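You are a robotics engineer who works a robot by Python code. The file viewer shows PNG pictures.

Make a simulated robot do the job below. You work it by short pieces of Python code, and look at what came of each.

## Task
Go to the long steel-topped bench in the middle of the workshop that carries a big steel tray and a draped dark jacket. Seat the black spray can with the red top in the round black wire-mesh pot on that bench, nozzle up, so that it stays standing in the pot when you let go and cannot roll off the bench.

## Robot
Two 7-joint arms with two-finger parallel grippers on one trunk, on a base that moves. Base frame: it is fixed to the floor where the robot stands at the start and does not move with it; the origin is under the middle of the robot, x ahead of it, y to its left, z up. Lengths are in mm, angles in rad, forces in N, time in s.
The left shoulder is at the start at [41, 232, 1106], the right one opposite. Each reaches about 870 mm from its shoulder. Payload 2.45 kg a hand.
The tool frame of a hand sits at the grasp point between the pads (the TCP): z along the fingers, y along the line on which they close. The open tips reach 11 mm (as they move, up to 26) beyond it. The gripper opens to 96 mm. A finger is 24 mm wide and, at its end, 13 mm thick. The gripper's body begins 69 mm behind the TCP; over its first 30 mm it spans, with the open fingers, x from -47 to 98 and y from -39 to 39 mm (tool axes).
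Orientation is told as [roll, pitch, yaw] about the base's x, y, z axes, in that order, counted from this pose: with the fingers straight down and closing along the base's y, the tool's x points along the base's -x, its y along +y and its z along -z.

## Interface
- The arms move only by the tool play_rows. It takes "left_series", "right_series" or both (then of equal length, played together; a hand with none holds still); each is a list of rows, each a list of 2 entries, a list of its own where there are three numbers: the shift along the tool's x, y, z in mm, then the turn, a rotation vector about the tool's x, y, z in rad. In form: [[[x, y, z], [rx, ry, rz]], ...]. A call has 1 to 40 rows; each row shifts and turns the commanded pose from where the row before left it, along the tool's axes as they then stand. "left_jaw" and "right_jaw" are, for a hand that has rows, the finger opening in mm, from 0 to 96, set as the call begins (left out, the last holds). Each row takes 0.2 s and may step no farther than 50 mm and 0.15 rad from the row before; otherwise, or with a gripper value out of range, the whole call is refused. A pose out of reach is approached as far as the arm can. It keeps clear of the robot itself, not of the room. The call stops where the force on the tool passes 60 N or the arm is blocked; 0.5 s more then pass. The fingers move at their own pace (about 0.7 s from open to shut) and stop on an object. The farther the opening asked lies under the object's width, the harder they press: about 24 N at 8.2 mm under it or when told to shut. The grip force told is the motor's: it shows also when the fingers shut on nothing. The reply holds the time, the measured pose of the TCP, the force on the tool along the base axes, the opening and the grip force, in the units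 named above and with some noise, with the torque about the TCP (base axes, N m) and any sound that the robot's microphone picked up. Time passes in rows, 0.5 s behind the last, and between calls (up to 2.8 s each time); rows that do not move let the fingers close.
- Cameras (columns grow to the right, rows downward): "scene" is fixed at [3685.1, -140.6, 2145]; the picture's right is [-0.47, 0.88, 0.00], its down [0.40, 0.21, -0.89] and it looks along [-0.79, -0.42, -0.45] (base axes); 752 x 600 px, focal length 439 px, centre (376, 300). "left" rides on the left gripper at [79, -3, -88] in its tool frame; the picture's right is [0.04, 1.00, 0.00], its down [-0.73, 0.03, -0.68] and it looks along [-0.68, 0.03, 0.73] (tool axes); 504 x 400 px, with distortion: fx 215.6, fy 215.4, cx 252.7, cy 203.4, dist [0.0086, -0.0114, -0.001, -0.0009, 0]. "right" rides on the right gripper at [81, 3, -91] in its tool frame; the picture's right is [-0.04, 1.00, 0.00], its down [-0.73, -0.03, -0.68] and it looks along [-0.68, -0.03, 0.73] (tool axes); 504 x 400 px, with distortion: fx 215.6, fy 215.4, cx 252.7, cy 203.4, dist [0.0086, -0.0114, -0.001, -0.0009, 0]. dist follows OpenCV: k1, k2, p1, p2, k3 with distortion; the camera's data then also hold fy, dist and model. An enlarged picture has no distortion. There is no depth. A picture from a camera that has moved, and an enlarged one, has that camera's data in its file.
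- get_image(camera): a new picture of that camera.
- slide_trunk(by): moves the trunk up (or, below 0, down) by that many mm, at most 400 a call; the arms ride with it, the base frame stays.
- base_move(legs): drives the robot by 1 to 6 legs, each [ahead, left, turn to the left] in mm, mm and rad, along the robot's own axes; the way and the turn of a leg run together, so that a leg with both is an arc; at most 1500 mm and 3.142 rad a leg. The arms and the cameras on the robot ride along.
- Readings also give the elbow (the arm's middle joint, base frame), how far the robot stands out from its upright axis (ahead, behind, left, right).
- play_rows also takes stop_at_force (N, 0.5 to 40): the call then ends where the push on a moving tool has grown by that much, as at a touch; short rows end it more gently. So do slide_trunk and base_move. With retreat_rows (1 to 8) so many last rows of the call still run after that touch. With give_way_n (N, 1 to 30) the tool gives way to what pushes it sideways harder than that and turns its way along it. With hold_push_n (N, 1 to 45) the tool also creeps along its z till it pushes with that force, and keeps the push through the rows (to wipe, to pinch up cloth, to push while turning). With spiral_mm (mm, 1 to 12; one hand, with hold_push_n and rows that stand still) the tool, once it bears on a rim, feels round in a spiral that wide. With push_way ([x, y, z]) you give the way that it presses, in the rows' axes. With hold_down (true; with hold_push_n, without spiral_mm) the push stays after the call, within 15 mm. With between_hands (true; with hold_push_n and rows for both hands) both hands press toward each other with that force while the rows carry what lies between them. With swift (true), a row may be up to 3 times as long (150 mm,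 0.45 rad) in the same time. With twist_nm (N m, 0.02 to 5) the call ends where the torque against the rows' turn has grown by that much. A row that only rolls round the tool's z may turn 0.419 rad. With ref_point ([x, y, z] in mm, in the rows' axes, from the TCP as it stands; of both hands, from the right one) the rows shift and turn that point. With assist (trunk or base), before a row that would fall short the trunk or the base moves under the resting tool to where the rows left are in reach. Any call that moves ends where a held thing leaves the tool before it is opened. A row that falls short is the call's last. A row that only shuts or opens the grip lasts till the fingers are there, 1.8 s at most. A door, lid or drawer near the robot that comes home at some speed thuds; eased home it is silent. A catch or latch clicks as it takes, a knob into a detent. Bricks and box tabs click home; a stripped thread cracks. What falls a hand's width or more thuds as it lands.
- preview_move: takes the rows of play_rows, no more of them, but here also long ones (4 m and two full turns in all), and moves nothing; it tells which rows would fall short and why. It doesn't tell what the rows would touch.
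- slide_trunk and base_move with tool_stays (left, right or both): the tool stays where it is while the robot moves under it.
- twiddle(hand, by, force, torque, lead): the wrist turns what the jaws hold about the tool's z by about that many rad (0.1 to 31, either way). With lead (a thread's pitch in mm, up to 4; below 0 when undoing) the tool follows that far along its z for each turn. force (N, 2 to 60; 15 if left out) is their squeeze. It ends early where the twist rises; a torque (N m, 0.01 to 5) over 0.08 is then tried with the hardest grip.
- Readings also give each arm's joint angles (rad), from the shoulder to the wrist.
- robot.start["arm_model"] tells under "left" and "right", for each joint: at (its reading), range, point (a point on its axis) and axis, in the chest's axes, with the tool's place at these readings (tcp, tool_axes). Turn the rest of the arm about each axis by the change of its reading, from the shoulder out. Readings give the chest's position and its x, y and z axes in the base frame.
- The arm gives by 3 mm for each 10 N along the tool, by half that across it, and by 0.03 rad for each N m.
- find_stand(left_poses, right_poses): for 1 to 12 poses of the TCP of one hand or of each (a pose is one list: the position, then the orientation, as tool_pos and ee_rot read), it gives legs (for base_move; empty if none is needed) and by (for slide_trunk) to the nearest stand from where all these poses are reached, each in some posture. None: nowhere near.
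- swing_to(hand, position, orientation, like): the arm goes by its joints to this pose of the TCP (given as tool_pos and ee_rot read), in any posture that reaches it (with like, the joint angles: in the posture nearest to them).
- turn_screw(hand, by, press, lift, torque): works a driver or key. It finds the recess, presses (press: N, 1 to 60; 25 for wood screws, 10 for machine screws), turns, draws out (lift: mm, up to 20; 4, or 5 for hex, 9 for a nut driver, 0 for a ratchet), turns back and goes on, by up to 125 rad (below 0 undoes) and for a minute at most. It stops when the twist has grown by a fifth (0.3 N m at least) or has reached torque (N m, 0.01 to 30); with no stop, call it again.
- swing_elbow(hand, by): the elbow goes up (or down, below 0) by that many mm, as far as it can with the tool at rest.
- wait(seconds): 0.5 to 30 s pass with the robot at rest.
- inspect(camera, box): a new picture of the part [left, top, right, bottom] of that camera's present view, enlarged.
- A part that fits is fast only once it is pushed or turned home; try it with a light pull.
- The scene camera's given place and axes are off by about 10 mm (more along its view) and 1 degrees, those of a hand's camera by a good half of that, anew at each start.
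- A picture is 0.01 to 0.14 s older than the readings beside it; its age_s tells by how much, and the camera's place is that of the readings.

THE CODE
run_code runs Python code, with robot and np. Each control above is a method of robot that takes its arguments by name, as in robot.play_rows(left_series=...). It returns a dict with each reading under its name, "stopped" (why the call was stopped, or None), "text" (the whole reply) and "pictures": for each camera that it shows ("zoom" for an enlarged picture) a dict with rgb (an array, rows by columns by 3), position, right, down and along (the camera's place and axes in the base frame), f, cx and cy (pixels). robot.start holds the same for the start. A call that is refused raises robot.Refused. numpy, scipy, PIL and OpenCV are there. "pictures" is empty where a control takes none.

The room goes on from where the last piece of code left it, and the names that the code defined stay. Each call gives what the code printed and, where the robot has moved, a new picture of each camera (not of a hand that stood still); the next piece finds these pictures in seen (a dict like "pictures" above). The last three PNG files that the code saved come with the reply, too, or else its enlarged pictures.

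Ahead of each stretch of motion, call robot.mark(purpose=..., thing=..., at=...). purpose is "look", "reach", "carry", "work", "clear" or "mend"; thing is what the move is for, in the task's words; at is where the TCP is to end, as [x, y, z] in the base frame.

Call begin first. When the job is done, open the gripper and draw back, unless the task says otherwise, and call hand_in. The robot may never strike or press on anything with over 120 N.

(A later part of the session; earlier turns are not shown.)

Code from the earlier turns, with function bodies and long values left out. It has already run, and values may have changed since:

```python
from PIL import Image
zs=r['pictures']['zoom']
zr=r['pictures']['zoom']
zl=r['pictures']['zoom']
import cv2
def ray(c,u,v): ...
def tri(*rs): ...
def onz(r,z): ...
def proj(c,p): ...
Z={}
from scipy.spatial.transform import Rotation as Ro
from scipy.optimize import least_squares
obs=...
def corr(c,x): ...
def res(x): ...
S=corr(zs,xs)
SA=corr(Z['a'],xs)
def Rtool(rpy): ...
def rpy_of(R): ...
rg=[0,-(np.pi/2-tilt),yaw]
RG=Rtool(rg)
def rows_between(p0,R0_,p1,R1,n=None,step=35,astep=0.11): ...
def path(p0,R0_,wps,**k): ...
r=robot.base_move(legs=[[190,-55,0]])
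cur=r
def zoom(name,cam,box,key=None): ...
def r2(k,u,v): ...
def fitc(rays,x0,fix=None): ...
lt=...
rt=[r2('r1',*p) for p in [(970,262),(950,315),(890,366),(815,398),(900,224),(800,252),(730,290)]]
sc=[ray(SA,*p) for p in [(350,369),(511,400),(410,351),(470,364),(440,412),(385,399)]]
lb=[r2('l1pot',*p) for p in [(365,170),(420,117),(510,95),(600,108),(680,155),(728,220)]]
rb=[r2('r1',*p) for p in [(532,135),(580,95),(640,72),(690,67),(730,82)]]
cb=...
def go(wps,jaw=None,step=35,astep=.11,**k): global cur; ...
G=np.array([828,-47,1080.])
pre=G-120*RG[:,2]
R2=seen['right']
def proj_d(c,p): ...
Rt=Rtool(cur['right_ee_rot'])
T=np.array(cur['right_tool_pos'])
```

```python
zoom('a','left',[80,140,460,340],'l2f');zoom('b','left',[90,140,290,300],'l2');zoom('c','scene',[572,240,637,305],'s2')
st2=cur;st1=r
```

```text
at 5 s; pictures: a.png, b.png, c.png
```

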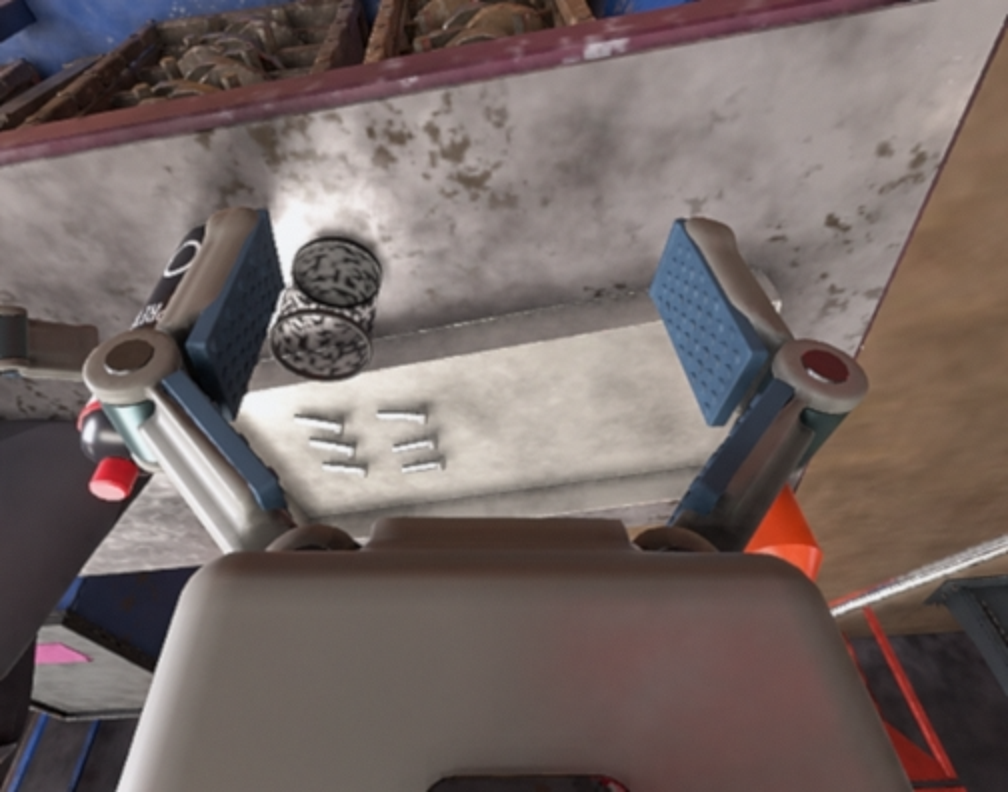

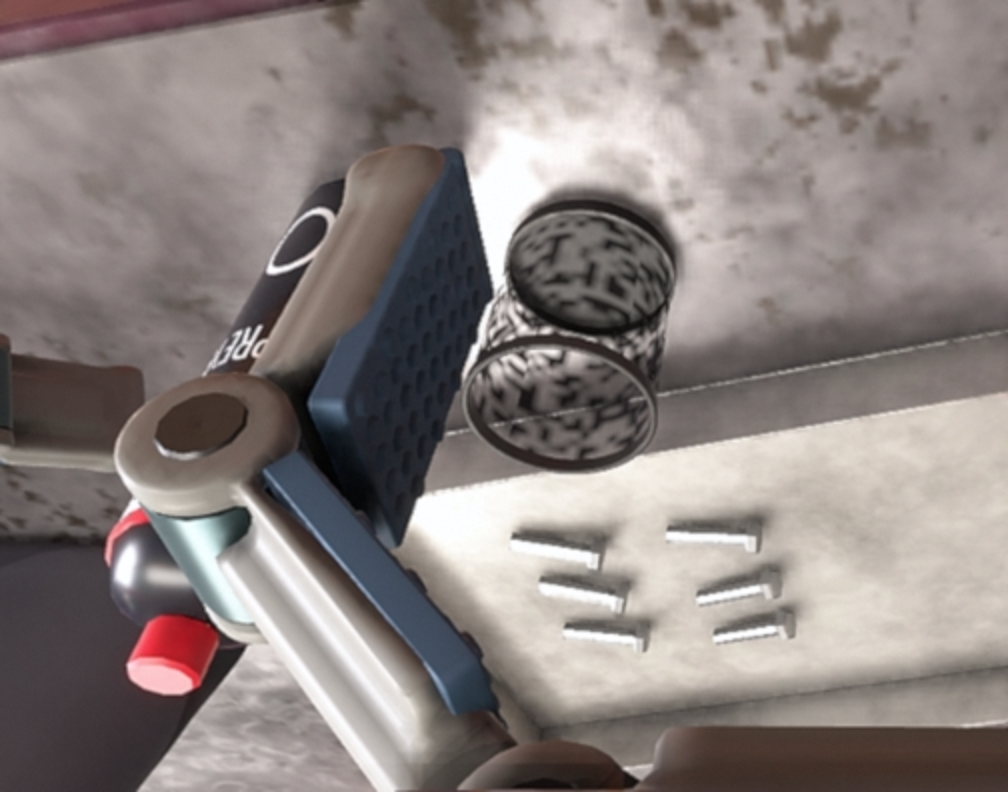

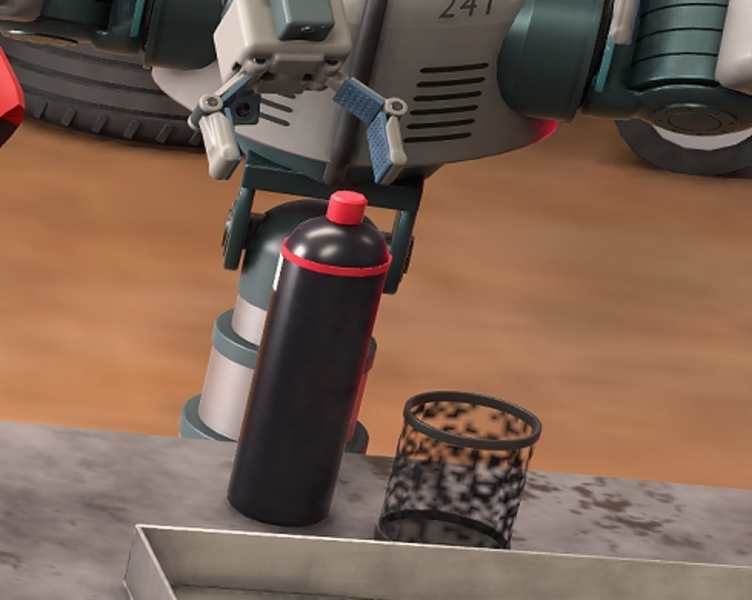

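```python
Z['zl']=zl;Z['zr']=zr;Z['zs']=zs;Z['SA']=Z['a']
camof={'zl':'L','l0pot':'L','l1pot':'L','l1can':'L','l2f':'L','l2':'L','zr':'R','r1':'R','r2can':'R','r2pot':'R','r2f':'R','zs':'S','SA':'S','s2':'S','na':'S','nb':'S'}
dbl={'l1pot','l1can','l2f','l2','r1','r2can','r2pot','r2f'}
def adj(c,x):
    B=np.array([c['right'],c['down'],c['along']]).T
    B2=B@Ro.from_rotvec(x[:3]).as_matrix();d=dict(c)
    d['right'],d['down'],d['along']=B2.T;d['position']=c['position']+B@x[3:6]
    return d
names=['cx','cy','cr','znoz','px','py','pr','pz','bz','Ox','Oy','Oz','tx','ty','tz','fw','fh','fz','ringr','ringz','nr']
init=[828,-47,31,1157,842,52,40,1030,932,799,-57,978,965,-138,958,48,11,11,32,1115,10]
def unpack(x): return {'L':x[0:6],'R':x[6:12],'S':x[12:18]},dict(zip(names,x[18:]))
def RAY(C,k,u,v):
    if k in dbl:u,v=(u-.5)/2,(v-.5)/2
    return ray(adj(Z[k],C[camof[k]]),u,v)
def ptres(r_,p):
    o,d=r_;e=np.array(p)-o;return list(e-d*(e@d))
th=np.linspace(0,2*np.pi,721)
def circres(r_,c,rad):
    o,d=r_;Pts=np.c_[c[0]+rad*np.cos(th),c[1]+rad*np.sin(th),np.full_like(th,c[2])]-o
    E=Pts-np.outer(Pts@d,d);i=np.argmin((E**2).sum(1))
    t=np.array([-np.sin(th[i]),np.cos(th[i]),0]);n=np.cross(d,t);n/=np.linalg.norm(n)
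    return E[i]@n
def cylres(r_,c,rad):
    o,d=r_;n=np.array([-d[1],d[0]]);n/=np.linalg.norm(n)
    return abs((np.array(c[:2])-o[:2])@n)-rad
def tp(s,h,q): return np.array(s[h+'_tool_pos'])+Rtool(s[h+'_ee_rot'])@np.array(q)
def resid(x,verbose=False):
    C,p=unpack(x);out={}
    noz=[p['cx'],p['cy'],p['znoz']]
    out['noz']=sum([ptres(RAY(C,*a),noz) for a in [('r1',856,695),('l1can',294,707),('zl',150,339),('SA',284,124),('r2can',493,712)]],[])
    out['O']=sum([ptres(RAY(C,*a),[p['Ox'],p['Oy'],p['Oz']]) for a in [('r1',431,124),('l1can',470,150),('zr',223,125)]],[])
    out['Oon']=[np.hypot(p['Ox']-p['cx'],p['Oy']-p['cy'])-p['cr']]
    out['tray']=[.5*e for e in sum([ptres(RAY(C,*a),[p['tx'],p['ty'],p['tz']]) for a in [('r1',70,439),('zr',107,208),('zs',173,492)]],[])]
    pt=[p['px'],p['py'],p['pz']]
    out['ptL']=[.6*circres(RAY(C,'l1pot',*a),pt,p['pr']) for a in [(247,560),(262,505),(430,428),(530,443),(690,612),(660,671),(600,709),(510,724),(420,712),(330,675),(270,620)]]
    out['ptR1']=[.6*circres(RAY(C,'r1',*a),pt,p['pr']) for a in [(970,262),(950,315),(890,366),(815,398)]]
    out['ptR2']=[circres(RAY(C,'r2pot',*a),pt,p['pr']) for a in [(187,655),(230,706),(370,730),(520,712),(660,664),(745,605),(771,550),(560,480),(400,508)]]
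    out['ptS']=[.6*circres(RAY(C,'SA',*a),pt,p['pr']) for a in [(350,369),(511,400),(410,351),(470,364)]]
    out['pb']=[.6*circres(RAY(C,*a),[p['px'],p['py'],p['bz']],p['pr']) for a in [('l1pot',420,117),('l1pot',510,95),('l1pot',600,108),('l1pot',680,155),('r1',580,95),('r1',640,72),('r1',690,67)]]
    out['cb']=[.5*circres(RAY(C,*a),[p['cx'],p['cy'],p['bz']+1],p['cr']-1) for a in [('r1',290,115),('r1',330,78),('r1',380,58),('zr',190,90),('zr',213,82),('SA',205,512)]]
    out['cyl']=[cylres(RAY(C,*a),noz,p['cr']) for a in [('r2can',229,200),('r2can',727,200),('r2pot',148,300),('r1',520,128),('r1',740,338),('r1',420,335),('zr',205,215),('zr',285,170),('SA',168,340),('SA',297,360),('zl',135,255),('zl',222,245)]]
    out['ring']=[cylres(RAY(C,*a),noz,p['ringr']) for a in [('r2can',237,410),('r2can',734,395)]]+[cylres(RAY(C,*a),noz,p['nr']) for a in [('r2can',416,650),('r2can',568,650)]]
    w,h,fz=p['fw'],p['fh'],p['fz']
    out['fR']=sum([ptres(RAY(C,'r2f',*a),tp(st2,'right',q)) for a,q in [((252,218),(h,-w,fz)),((279,298),(-h,-w,fz)),((712,203),(h,w,fz)),((685,288),(-h,w,fz))]],[])
    out['fL']=sum([ptres(RAY(C,'l2f',*a),tp(st2,'left',q)) for a,q in [((268,210),(h,-w,fz)),((283,283),(-h,-w,fz)),((677,220),(h,w,fz)),((650,292),(-h,w,fz))]],[])
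    out['fS']=[.4*e for e in sum([ptres(RAY(C,k,*uv),q) for k,(c_,uv,q) in zip(['na','na','nb','nb'],obs)]+[ptres(RAY(C,'s2',*a),tp(st2,'right',q)) for a,q in [((228,168),(0,-54,11)),((393,171),(0,54,11))]],[])]
    out['prior']=list(x[0:3]/.009)+list(x[3:6]/5)+list(x[6:9]/.009)+list(x[9:12]/5)+list(x[12:15]/.017)+list(x[15:17]/10)+[x[17]/20,(w-48)/1,(h-11)/1,(fz-11)/1,(p['ringz']-1115)]
    if verbose:
        for k,v in out.items():print(k,np.round(v,1))
    return np.concatenate([np.array(v,float) for v in out.values()])
x0=np.r_[np.zeros(18),init]
sol=least_squares(resid,x0,x_scale=np.r_[([.01]*3+[5]*3)*3,np.ones(len(init))*5],loss='soft_l1',diff_step=None)
resid(sol.x,True);C,pp=unpack(sol.x);print({k:v.round(4) for k,v in C.items()});print({k:round(v,1) for k,v in pp.items()})
```

```text
noz [ 0.4 -0.3  0.2  0.   0.1 -0.1 -0.8 -1.7  0.  -0.1  0.9  0.4 -0.   0.3
 -0.5]
O [-0.5  0.3 -0.1  0.  -0.2  0.1  0.1 -0.2 -0. ]
Oon [-0.5]
tray [-1.7  3.2 -0.6  1.4 -0.   2.4  0.2 -2.3 -0.6]
ptL [ 0.1  0.2 -0.1  0.1  0.2  0.1  0.   0.1  0.3  0.2  0.1]
ptR1 [ 0.3 -0.  -0.4  0.2]
ptR2 [ 0.1 -0.1 -0.5 -0.4 -0.2  0.2 -0.2 -0.5 -0.3]
ptS [-0.1 -0.4 -0.5 -0.1]
pb [-0.1  0.2  0.3  0.6 -0.2  0.1  0. ]
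cb [-0.4  0.1  0.6 -0.4 -0.1 -0.4]
cyl [ 0.3  0.2  0.1 -0.1 -0.8 -6.4  0.1  1.8  1.4  0.9 -0.1 -3.1]
ring [-0.1  0.1  0.1 -0.1]
fR [ 0.  -0.   0.5 -0.   0.2  0.2  0.1 -0.1  0.1 -0.   0.1 -0.5]
fL [-0.1 -0.2  0.   0.2  0.2  0.1  0.1 -0.1 -0.  -0.1  0.1 -0. ]
fS [-0.2  0.2  0.5 -0.  -0.6  0.1 -0.   0.1  0.2 -0.1 -0.3  0.3  0.3  0.1
 -0.9  0.4 -0.1 -1.3]
prior [-0.1 -0.1  0.9 -0.6  0.2 -2.7 -0.4 -0.7  0.1 -0.9 -0.2  0.5  0.6  0.9
  1.   0.1  0.4 -0.3  0.3  0.5  0.1  0. ]
{'L': array([-1.20000e-03, -1.00000e-03,  7.90000e-03, -3.00910e+00,
        9.83900e-01, -1.34876e+01]), 'R': array([-3.5000e-03, -6.6000e-03,  9.0000e-04, -4.6690e+00, -1.2025e+00,
        2.6935e+00]), 'S': array([ 0.01  ,  0.0154,  0.0163,  1.2125,  3.8165, -5.7058])}
{'cx': np.float64(828.3), 'cy': np.float64(-55.9), 'cr': np.float64(32.5), 'znoz': np.float64(1159.3), 'px': np.float64(847.9), 'py': np.float64(44.5), 'pr': np.float64(40.5), 'pz': np.float64(1028.7), 'bz': np.float64(931.8), 'Ox': np.float64(798.2), 'Oy': np.float64(-66.8), 'Oz': np.float64(978.2), 'tx': np.float64(967.4), 'ty': np.float64(-143.6), 'tz': np.float64(958.3), 'fw': np.float64(48.3), 'fh': np.float64(11.5), 'fz': np.float64(11.1), 'ringr': np.float64(33.2), 'ringz': np.float64(1115.0), 'nr': np.float64(10.5)}
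at 5 s; pictures: none, as the robot has not moved
```

```python
G=np.array([828.3,-55.9,1080.])
robot.mark(purpose='reach',thing='black spray can with the red top',at=G.tolist())
go([(G-60*RG[:,2],RG),(G,RG)],step=22)
zoom('a','left',[90,140,290,300],'l3');zoom('c','scene',[572,240,637,305],'s3')
st3=cur
```

```text
stopped None
t 6.9
right_tool_pos [827.2, -54.9, 1082.3]
right_ee_rot [0.008, -0.956, 0.375]
right_ft_force [0.1, 0.5, 0.2]
right_ft_torque [0.02, -0.01, -0.01]
right_gripper_width 96.0
right_gripper_force 0.0
right_joint angles [1.92, 0.457, -1.606, 1.723, -2.152, 1.051, -2.044]
right_elbow [546.9, -414.7, 1186.8]
left_tool_pos [596.9, 146.3, 1228.7]
chest position [216.8, -56.3, 1106.6]
at 7 s; pictures: scene, right, a.png, c.png
```

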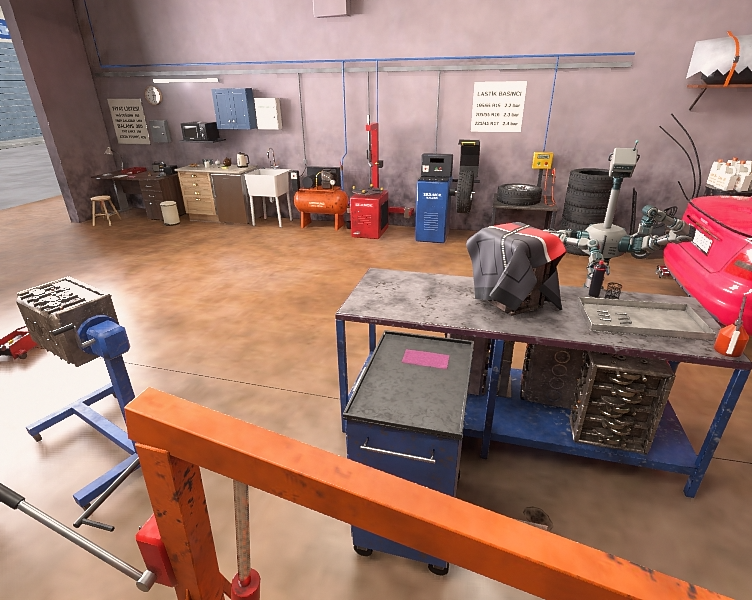

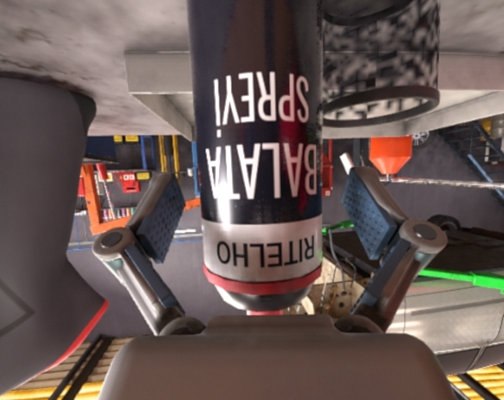

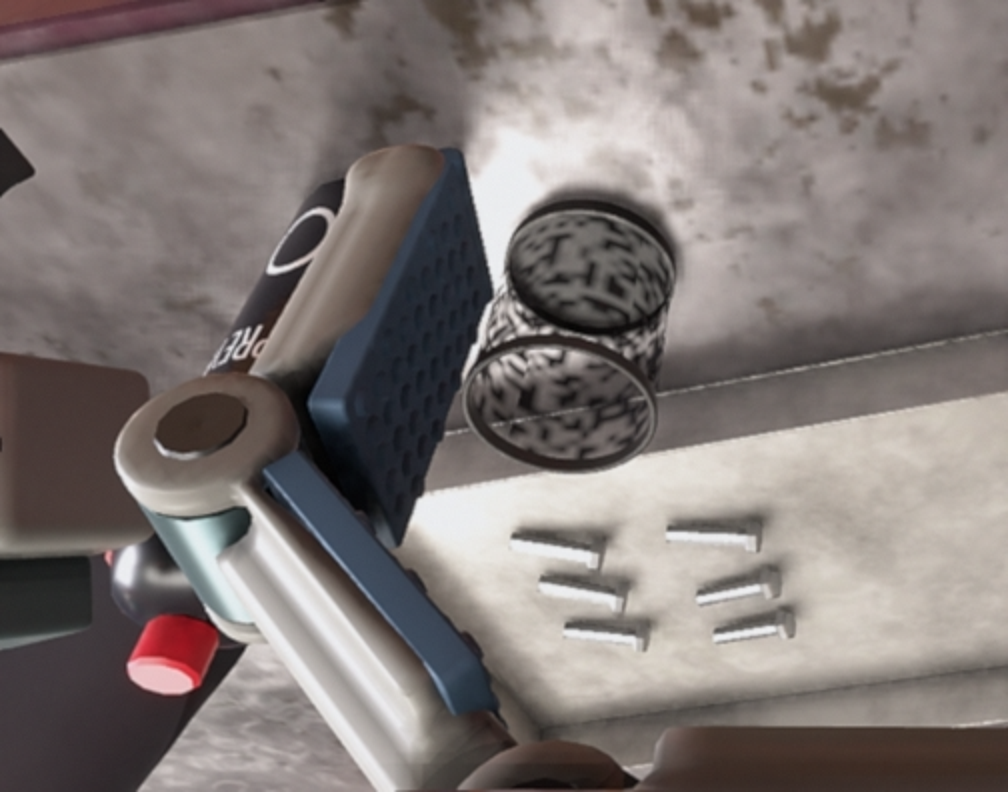

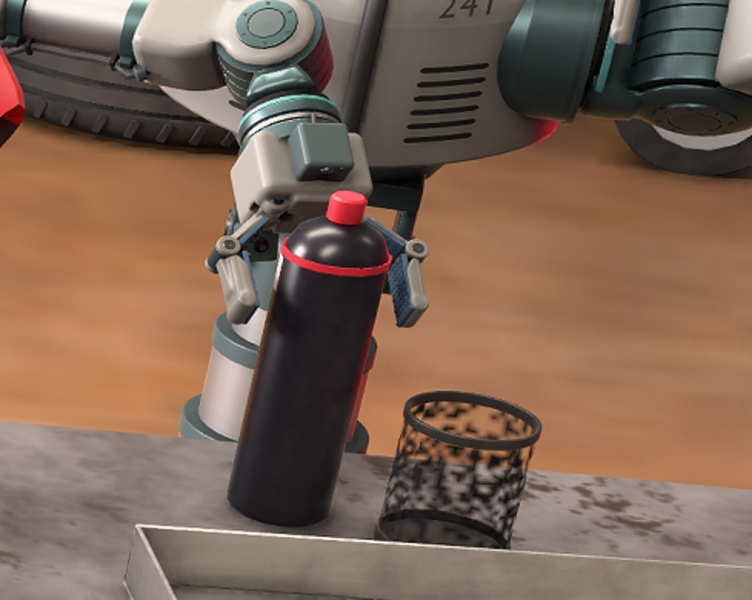

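```python
R3=seen['right']
cur=robot.play_rows(right_series=[[[0,0,0],[0,0,0]]],right_jaw=50);print(cur['text']);st4=cur
```

```text
t: 7.7
left_tool_pos: [597.2, 146.2, 1228.6]
left_ee_rot: [-0.001, 0.001, 0.0]
left_ft_force: [0.7, 0.0, 0.1]
left_mean force: [-0.11, -0.12, -0.16]
left_ft_torque: [-0.01, -0.03, 0.0]
left_gripper_width: 95.9
left_gripper_force: 0.2
left_joint angles: [2.375, 0.726, -1.513, 1.662, 2.19, -2.011, 1.096]
left_elbow: [440.0, 380.2, 1288.2]
right_tool_pos: [827.6, -56.0, 1082.3]
right_ee_rot: [0.012, -0.959, 0.376]
right_ft_force: [2.0, -0.9, 1.4]
right_mean force: [-0.36, -0.12, 0.34]
right_ft_torque: [0.1, -0.13, -0.04]
right_gripper_width: 62.9
right_gripper_force: 23.3
right_joint angles: [1.918, 0.461, -1.604, 1.726, -2.159, 1.045, -2.042]
right_elbow: [542.5, -414.1, 1184.2]
right joints allow a turn about the tool's z of: [5.76, -1.571]
trunk travel left (down, up): [-275.0, 292.0]
robot x, y, heading: [192.8, -57.0, -0.002]
stands out: [677.0, 312.0, 509.0, 419.0]
chest position: [217.0, -56.4, 1106.6]
chest axes: [[0.9947, -0.0014, -0.1031], [0.0013, 1.0, -0.0007], [0.1031, 0.0005, 0.9947]]
at 8 s; pictures: scene, right
```

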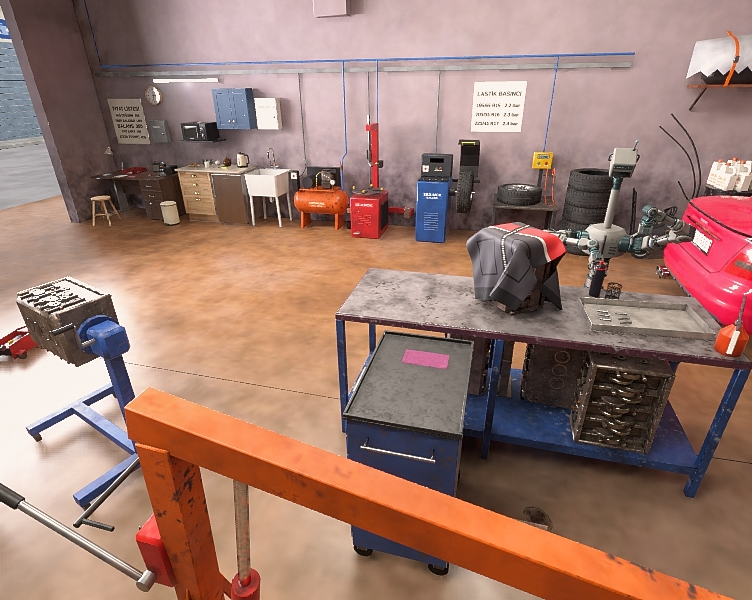

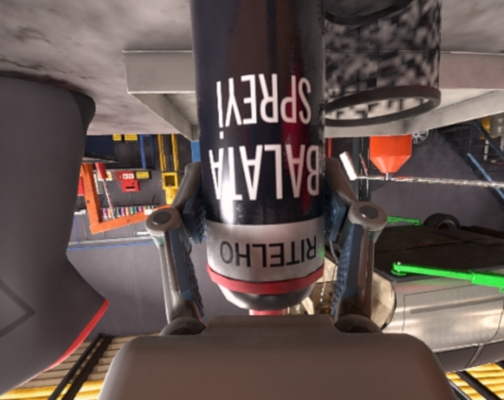

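```python
R4=seen['right']
g=np.array(cur['right_tool_pos']);dv=np.array([847.9-828.3,44.5+55.9,0])
up=lambda h:np.array([0,0,h])
robot.mark(purpose='carry',thing='black spray can into the round black wire-mesh pot',at=(g+dv+up(3)).tolist())
go([(g+up(12),RG),(g+up(90),RG),(g+.08*dv+up(112),RG),(g+.27*dv+up(124),RG),(g+.55*dv+up(127),RG),(g+.8*dv+up(124),RG),(g+.95*dv+up(118),RG),(g+dv+up(112),RG)],step=30)
st5=cur
Z['pp']=None
zoom('a','left',[150,160,250,260],'l5');zoom('c','scene',[585,245,645,305],'s5');zoom('b','right',[150,0,370,200],'r5')
```

```text
stopped None
t 10.7
right_tool_pos [846.9, 47.0, 1193.7]
right_ee_rot [-0.006, -0.961, 0.39]
right_ft_force [0.7, 0.0, -5.0]
right_ft_torque [0.01, -0.01, 0.01]
right_gripper_width 62.9
right_gripper_force 24.0
right_joint angles [2.072, 0.115, -1.518, 1.283, -1.948, 1.127, -2.217]
right_elbow [551.4, -298.2, 1239.8]
left_tool_pos [597.6, 146.5, 1228.4]
chest position [218.3, -52.2, 1106.9]
at 11 s; pictures: scene, right, a.png, c.png, b.png
```

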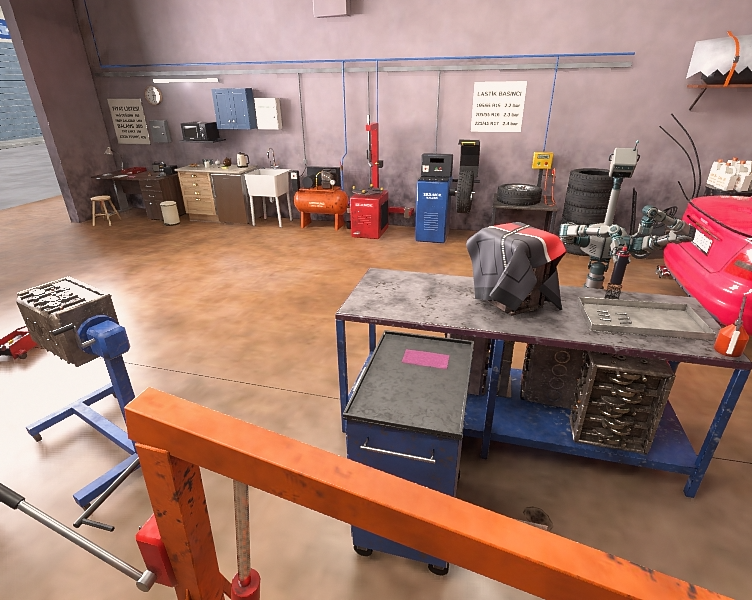

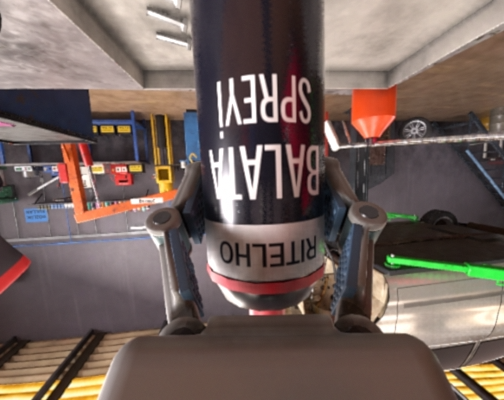

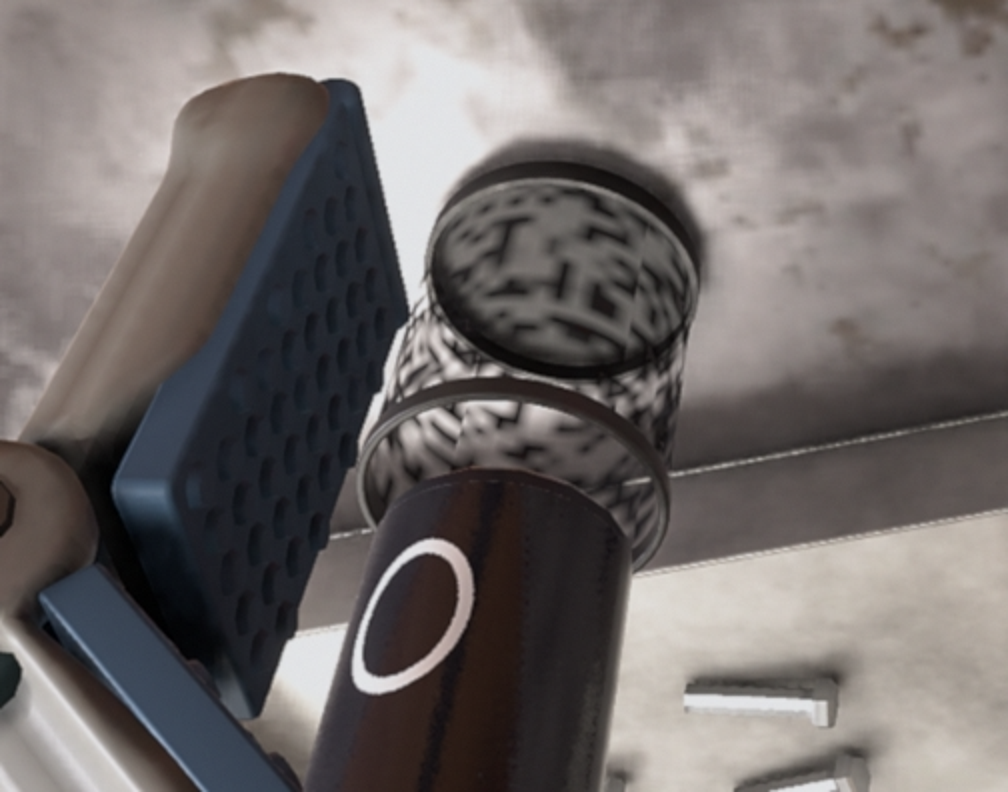

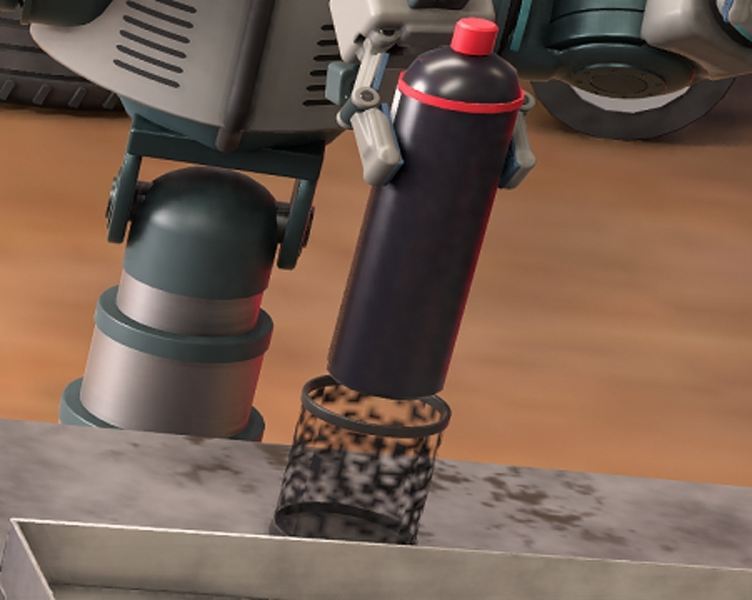

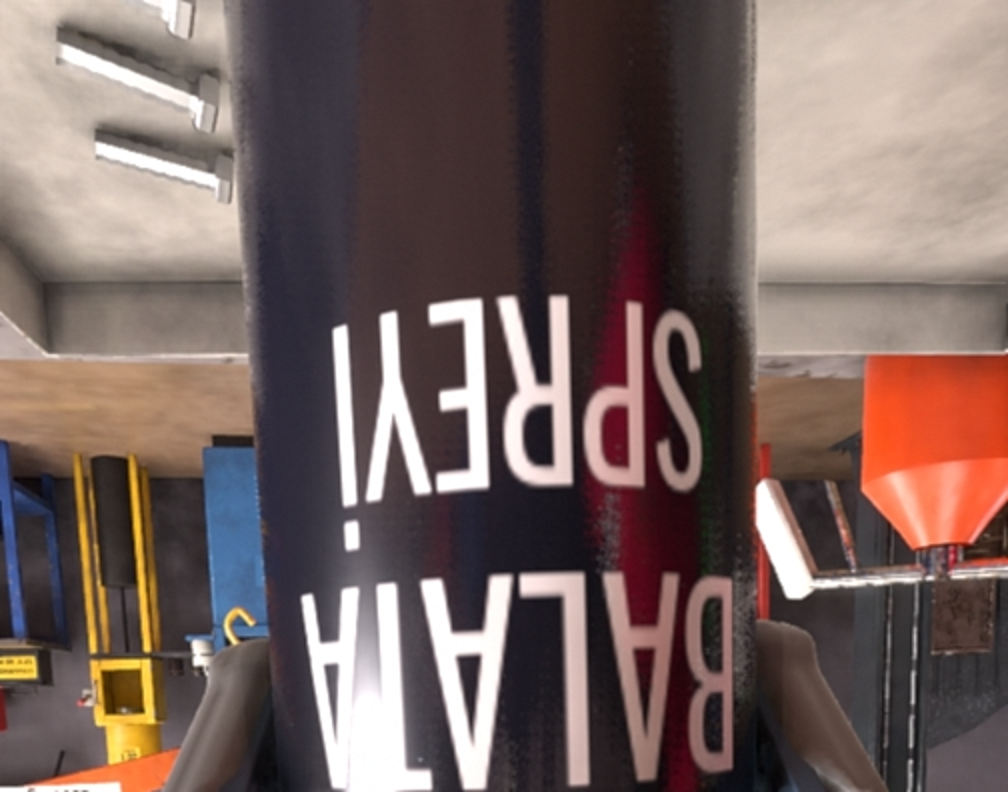

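```python
camof.update(l5='L',s5='S',r5='R');dbl|={'l5','r5'}
def fpot(x):
    c=[x[0],x[1],x[2]]
    return [circres(RAY(C,*a),c,40.5) for a in [('l5',357,480),('l5',375,527),('l5',670,520),('l5',640,568),('l5',500,396),('l5',600,424),('s5',301,391),('s5',452,418)]]+[circres(RAY(C,*a),[x[0],x[1],x[2]-96.9],40.5) for a in [('l5',470,180),('l5',540,161),('l5',620,175),('l5',680,222)]]+[(x[2]-1028.7)/2]
s=least_squares(fpot,[848,44,1029]);print('pot',s.x.round(1),s.fun.round(1))
def cyl3(r_,b,a,rad):
    o,d=r_;n=np.cross(d,a);n/=np.linalg.norm(n);return abs((b-o)@n)-rad
def fcan(x):
    b=x[:3];a=np.array([x[3],x[4],1]);a/=np.linalg.norm(a)
    o=[circres(RAY(C,*q),b+[0,0,1],32) for q in [('l5',420,482),('l5',480,467),('l5',550,477),('l5',605,508),('s5',390,399),('s5',350,389),('s5',425,397)]]
    o+=[cyl3(RAY(C,*q),b,a,32.5) for q in [('l5',372,550),('l5',307,785),('l5',632,570),('l5',604,785),('s5',330,355),('s5',446,375),('s5',365,222),('s5',495,205),('r5',224,20),('r5',262,520),('r5',756,20),('r5',756,400)]]
    o+=ptres(RAY(C,'s5',477,25),b+a*227.5)
    return o
s2=least_squares(fcan,[848,46,1043,0,0],x_scale=[1,1,1,.01,.01],loss='soft_l1');print('can',s2.x.round(3),s2.fun.round(1))
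from PIL import ImageDraw
def overlay(k,circles,fn):
    c=adj(Z[k],C[camof[k]]);im=Image.fromarray(c['rgb']);sc=2 if k in dbl else 1
    im=im.resize((im.width*sc,im.height*sc),Image.BICUBIC);d=ImageDraw.Draw(im)
    for cc,rad,col in circles:
        d.line([tuple(proj(c,[cc[0]+rad*np.cos(t),cc[1]+rad*np.sin(t),cc[2]])*sc+(sc-1)/2) for t in th[::8]],fill=col)
    im.save(fn)
cs=[(s.x,40.5,'lime'),(s2.x[:3],32.5,'red'),([s2.x[0],s2.x[1],s.x[2]],32.5,'yellow')]
overlay('l5',cs,'a.png');overlay('s5',cs,'b.png')
```

```text
pot [ 849.    44.9 1026.9] [ 0.1  0.8 -0.3  0.6  0.2  0.3 -0.9 -1.3 -0.6  0.2  0.1  0.7 -0.9]
can [8.488190e+02 4.600500e+01 1.042713e+03 4.000000e-03 8.000000e-03] [ 0.1 -0.2 -0.3 -0.2 -0.4 -0.3  0.9 -0.2 -0.9 -0.6  0.  -0.8 -0.8 -1.
  0.5  0.5  0.2 -0.4  0.   0.2  0.6 -0.6]
at 11 s; pictures: a.png, b.png
```

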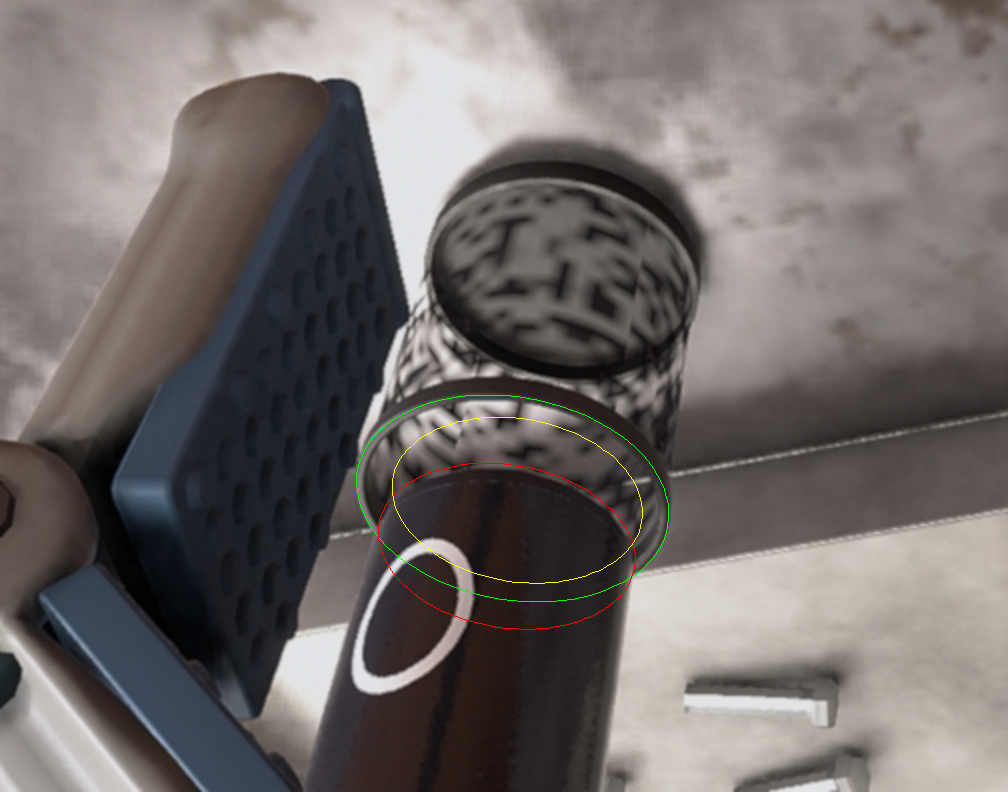

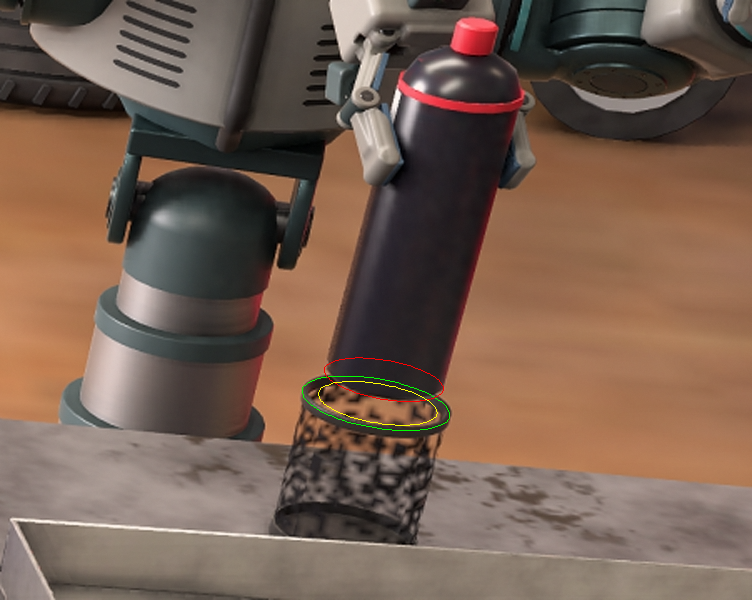

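```python
p0=np.array(cur['right_tool_pos']);Rc=Rtool(cur['right_ee_rot'])
robot.mark(purpose='carry',thing='black spray can into the round black wire-mesh pot',at=[847,46,1085])
d0=np.array([0,-1,0.])
rows=[[(Rc.T@v).tolist(),[0,0,0]] for v in [d0+up(-10)]+[up(-10)]*9+[up(-4)]*2+[up(-2)]*4]
cur=robot.play_rows(right_series=rows,stop_at_force=4);print(cur['text'])
zoom('a','left',[150,160,250,260],'l6');zoom('c','scene',[585,245,645,305],'s6')
```

```text
t: 15.9
left_tool_pos: [597.5, 145.4, 1228.2]
left_ee_rot: [-0.001, 0.001, 0.0]
left_ft_force: [-1.0, -0.4, 0.3]
left_ft_torque: [0.0, 0.02, 0.02]
left_gripper_width: 95.9
left_gripper_force: 0.1
left_joint angles: [2.377, 0.724, -1.513, 1.662, 2.19, -2.011, 1.098]
left_elbow: [442.9, 382.8, 1287.5]
right_tool_pos: [844.8, 42.4, 1086.8]
right_ee_rot: [-0.005, -0.958, 0.389]
right_ft_force: [0.3, 0.1, -4.3]
right_ft_torque: [0.01, 0.02, 0.0]
right_gripper_width: 62.9
right_gripper_force: 23.3
right_joint angles: [1.932, 0.169, -1.623, 1.456, -2.147, 1.049, -2.021]
right_elbow: [560.3, -317.0, 1194.8]
right joints allow a turn about the tool's z of: [5.585, -1.222]
trunk travel left (down, up): [-275.0, 292.0]
robot x, y, heading: [192.8, -57.0, -0.002]
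stands out: [694.0, 311.0, 509.0, 321.0]
chest position: [218.2, -52.4, 1106.9]
chest axes: [[0.9946, -0.0015, -0.1039], [0.0013, 1.0, -0.0016], [0.1039, 0.0015, 0.9946]]
stopped in row 14 (right hand): the force on the tool changed by as much as was asked; the commanded pose now lies on the row's line, as far along as the tool got
at 16 s; pictures: scene, right, a.png, c.png
```

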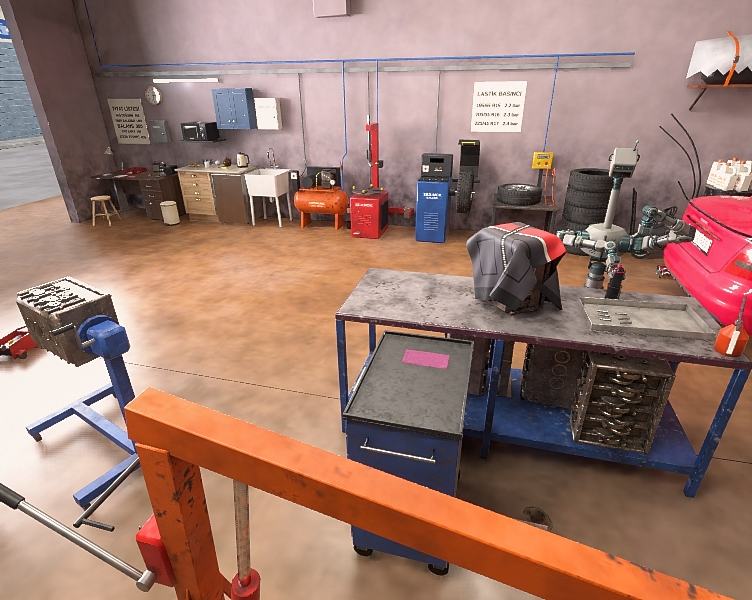

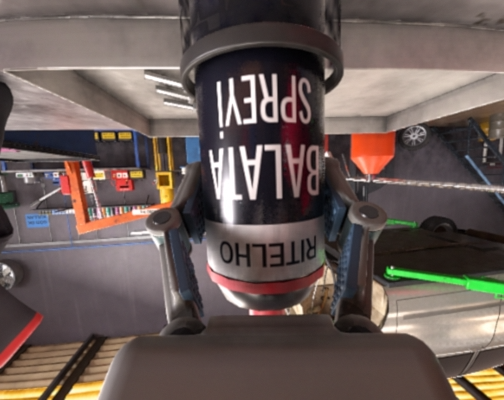

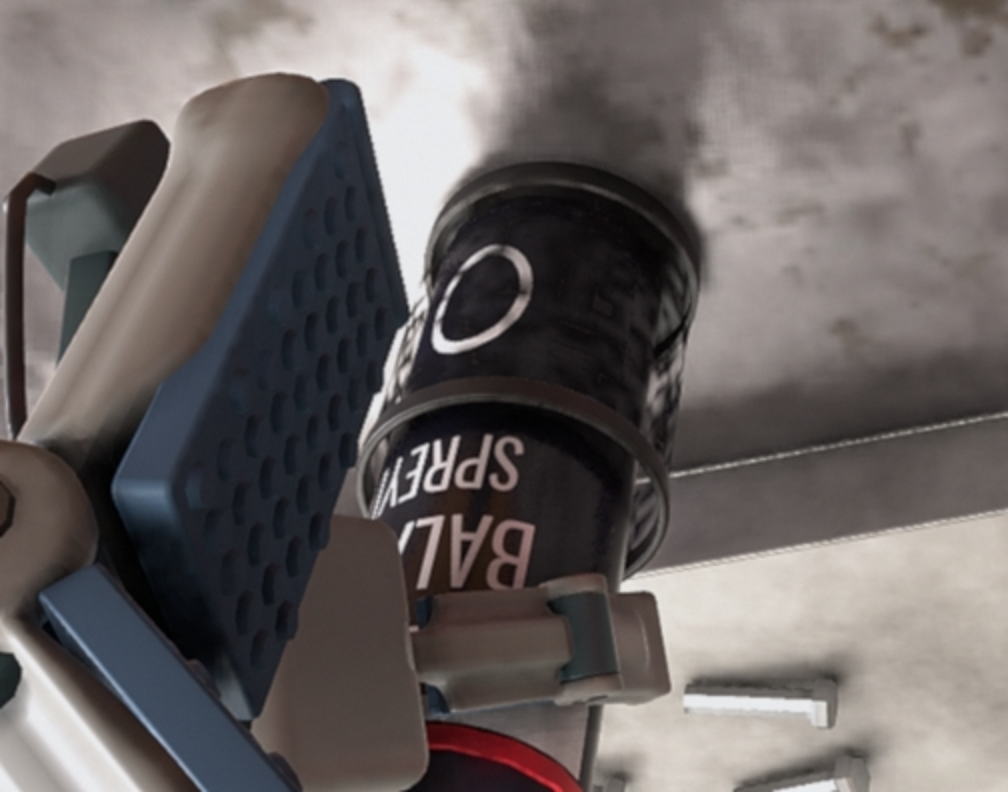

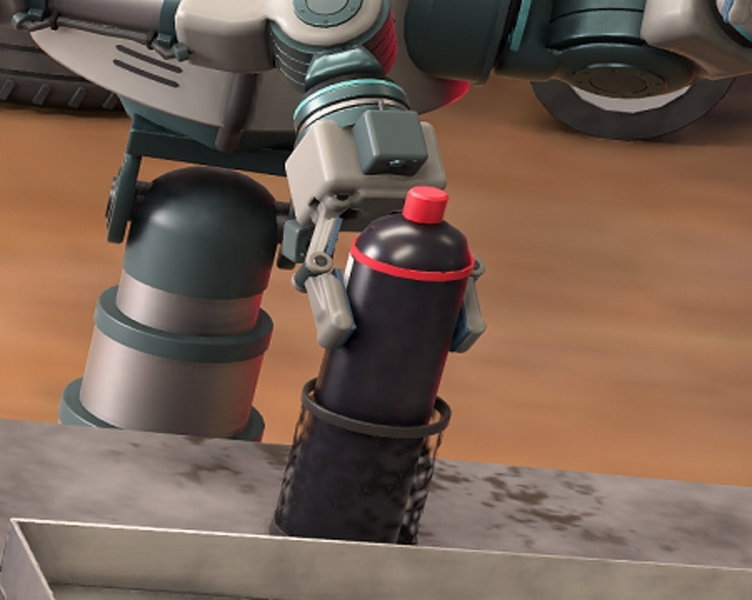

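```python
p0=np.array(cur['right_tool_pos']);Rc=Rtool(cur['right_ee_rot'])
robot.mark(purpose='clear',thing='black spray can in the round black wire-mesh pot',at=(p0-150*Rc[:,2]).tolist())
z3=[0,0,0]
rows=[[(Rc.T@up(-0.7)).tolist(),z3],[z3,z3],[z3,z3]]+[[[0,0,-d],z3] for d in (10,20,30,35,35,20)]
cur=robot.play_rows(right_series=rows,right_jaw=96);print(cur['text'])
zoom('a','left',[130,160,270,320],'l7');zoom('c','scene',[585,245,645,305],'s7');zoom('b','right',[150,0,370,220],'r7')
```

```text
t: 18.8
left_tool_pos: [597.4, 145.5, 1228.2]
left_ee_rot: [-0.001, 0.001, 0.0]
left_ft_force: [0.2, 0.4, -0.1]
left_ft_torque: [0.04, -0.01, 0.0]
left_gripper_width: 95.9
left_gripper_force: 0.0
left_joint angles: [2.375, 0.726, -1.513, 1.66, 2.189, -2.011, 1.094]
left_elbow: [443.7, 382.3, 1288.9]
right_tool_pos: [731.7, -0.6, 1169.4]
right_ee_rot: [-0.006, -0.959, 0.389]
right_ft_force: [0.4, 0.3, -0.4]
right_ft_torque: [0.0, 0.01, -0.03]
right_gripper_width: 95.4
right_gripper_force: 0.0
right_joint angles: [2.115, 0.356, -1.504, 1.859, -2.004, 1.285, -1.895]
right_elbow: [529.3, -376.5, 1254.5]
right joints allow a turn about the tool's z of: [5.585, -1.222]
trunk travel left (down, up): [-275.0, 292.0]
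robot x, y, heading: [192.7, -57.0, -0.002]
stands out: [577.0, 312.0, 509.0, 379.0]
chest position: [216.2, -54.2, 1106.0]
chest axes: [[0.9947, -0.0015, -0.1031], [0.0013, 1.0, -0.0013], [0.1031, 0.0011, 0.9947]]
at 19 s; pictures: scene, right, a.png, c.png, b.png
```

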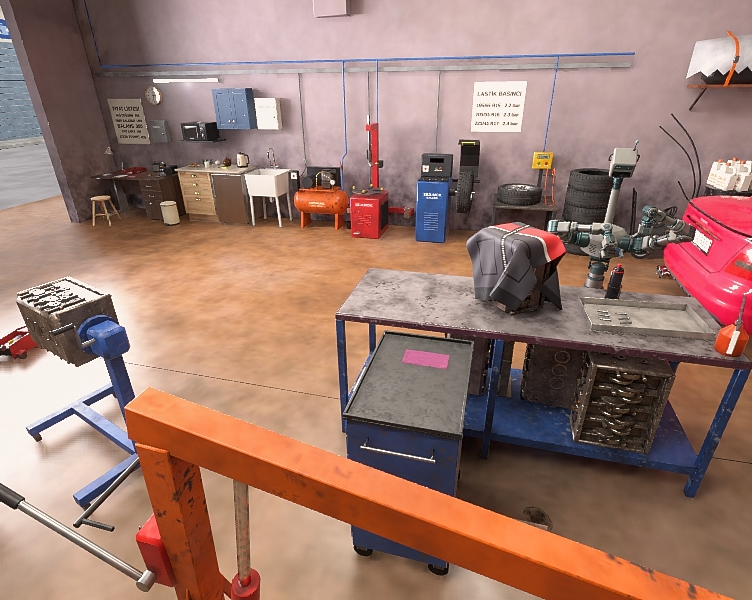

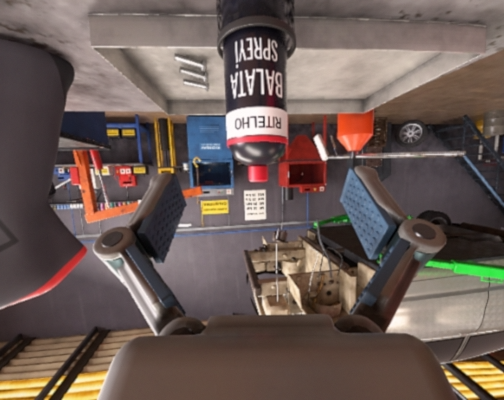

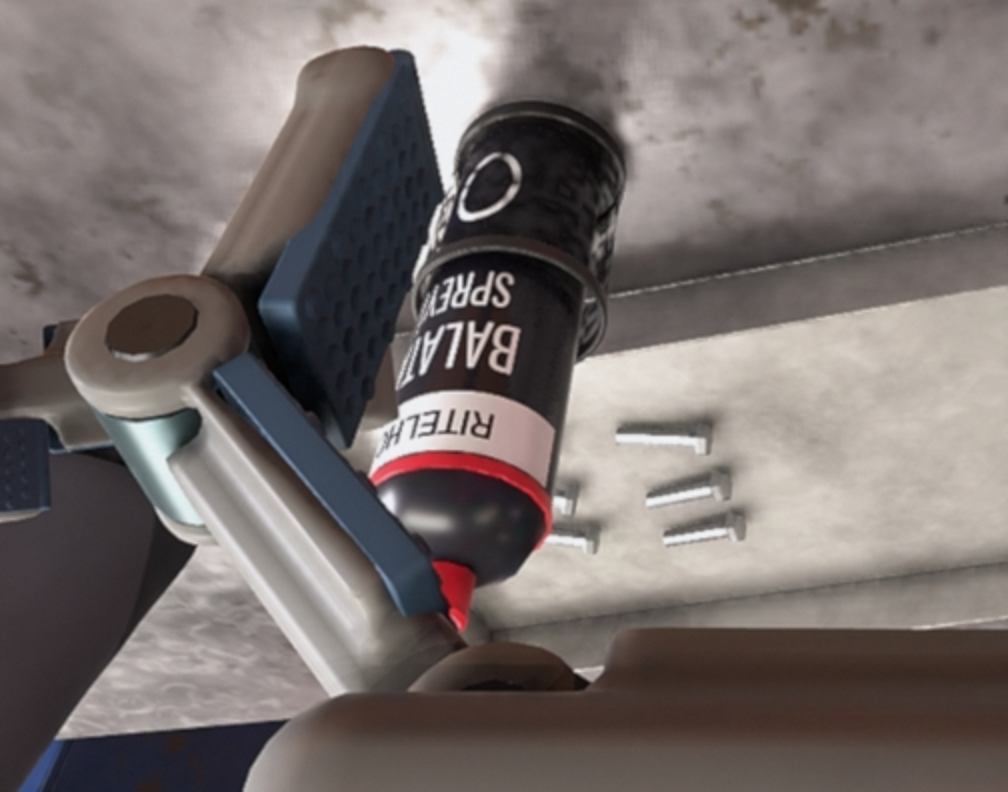

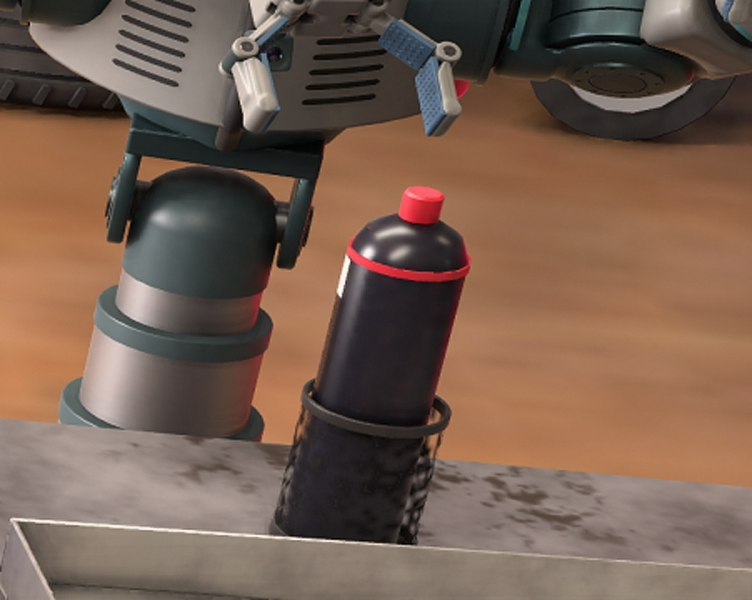

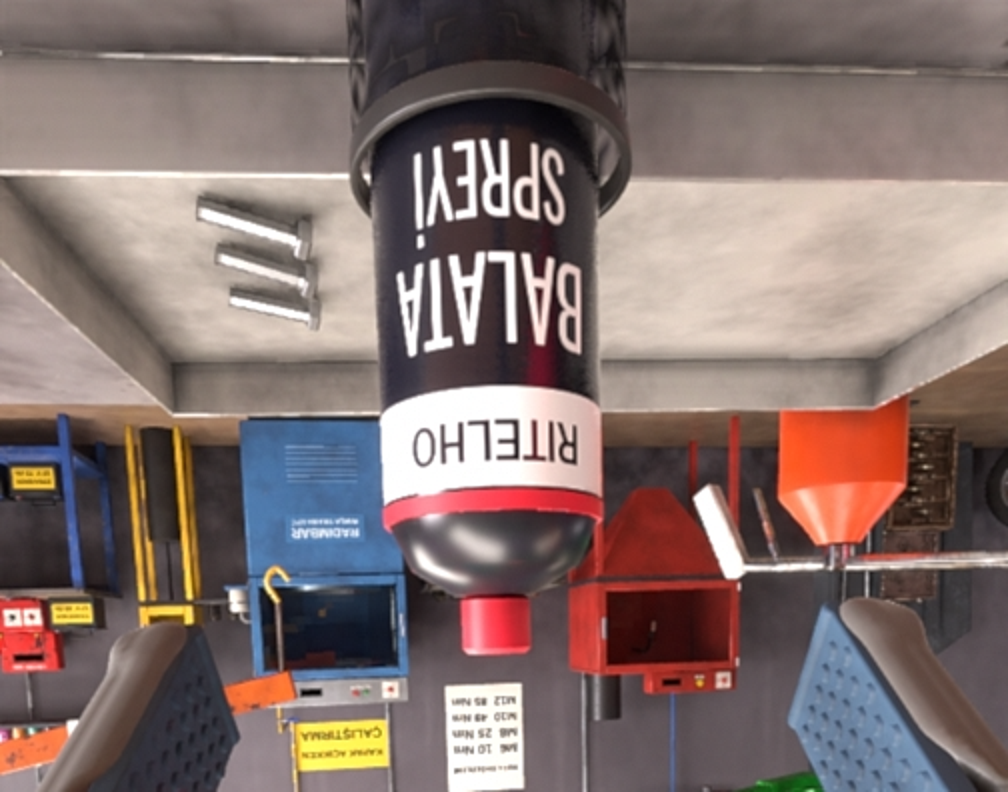

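Request:
hand_in()

```text
Handed in.
```

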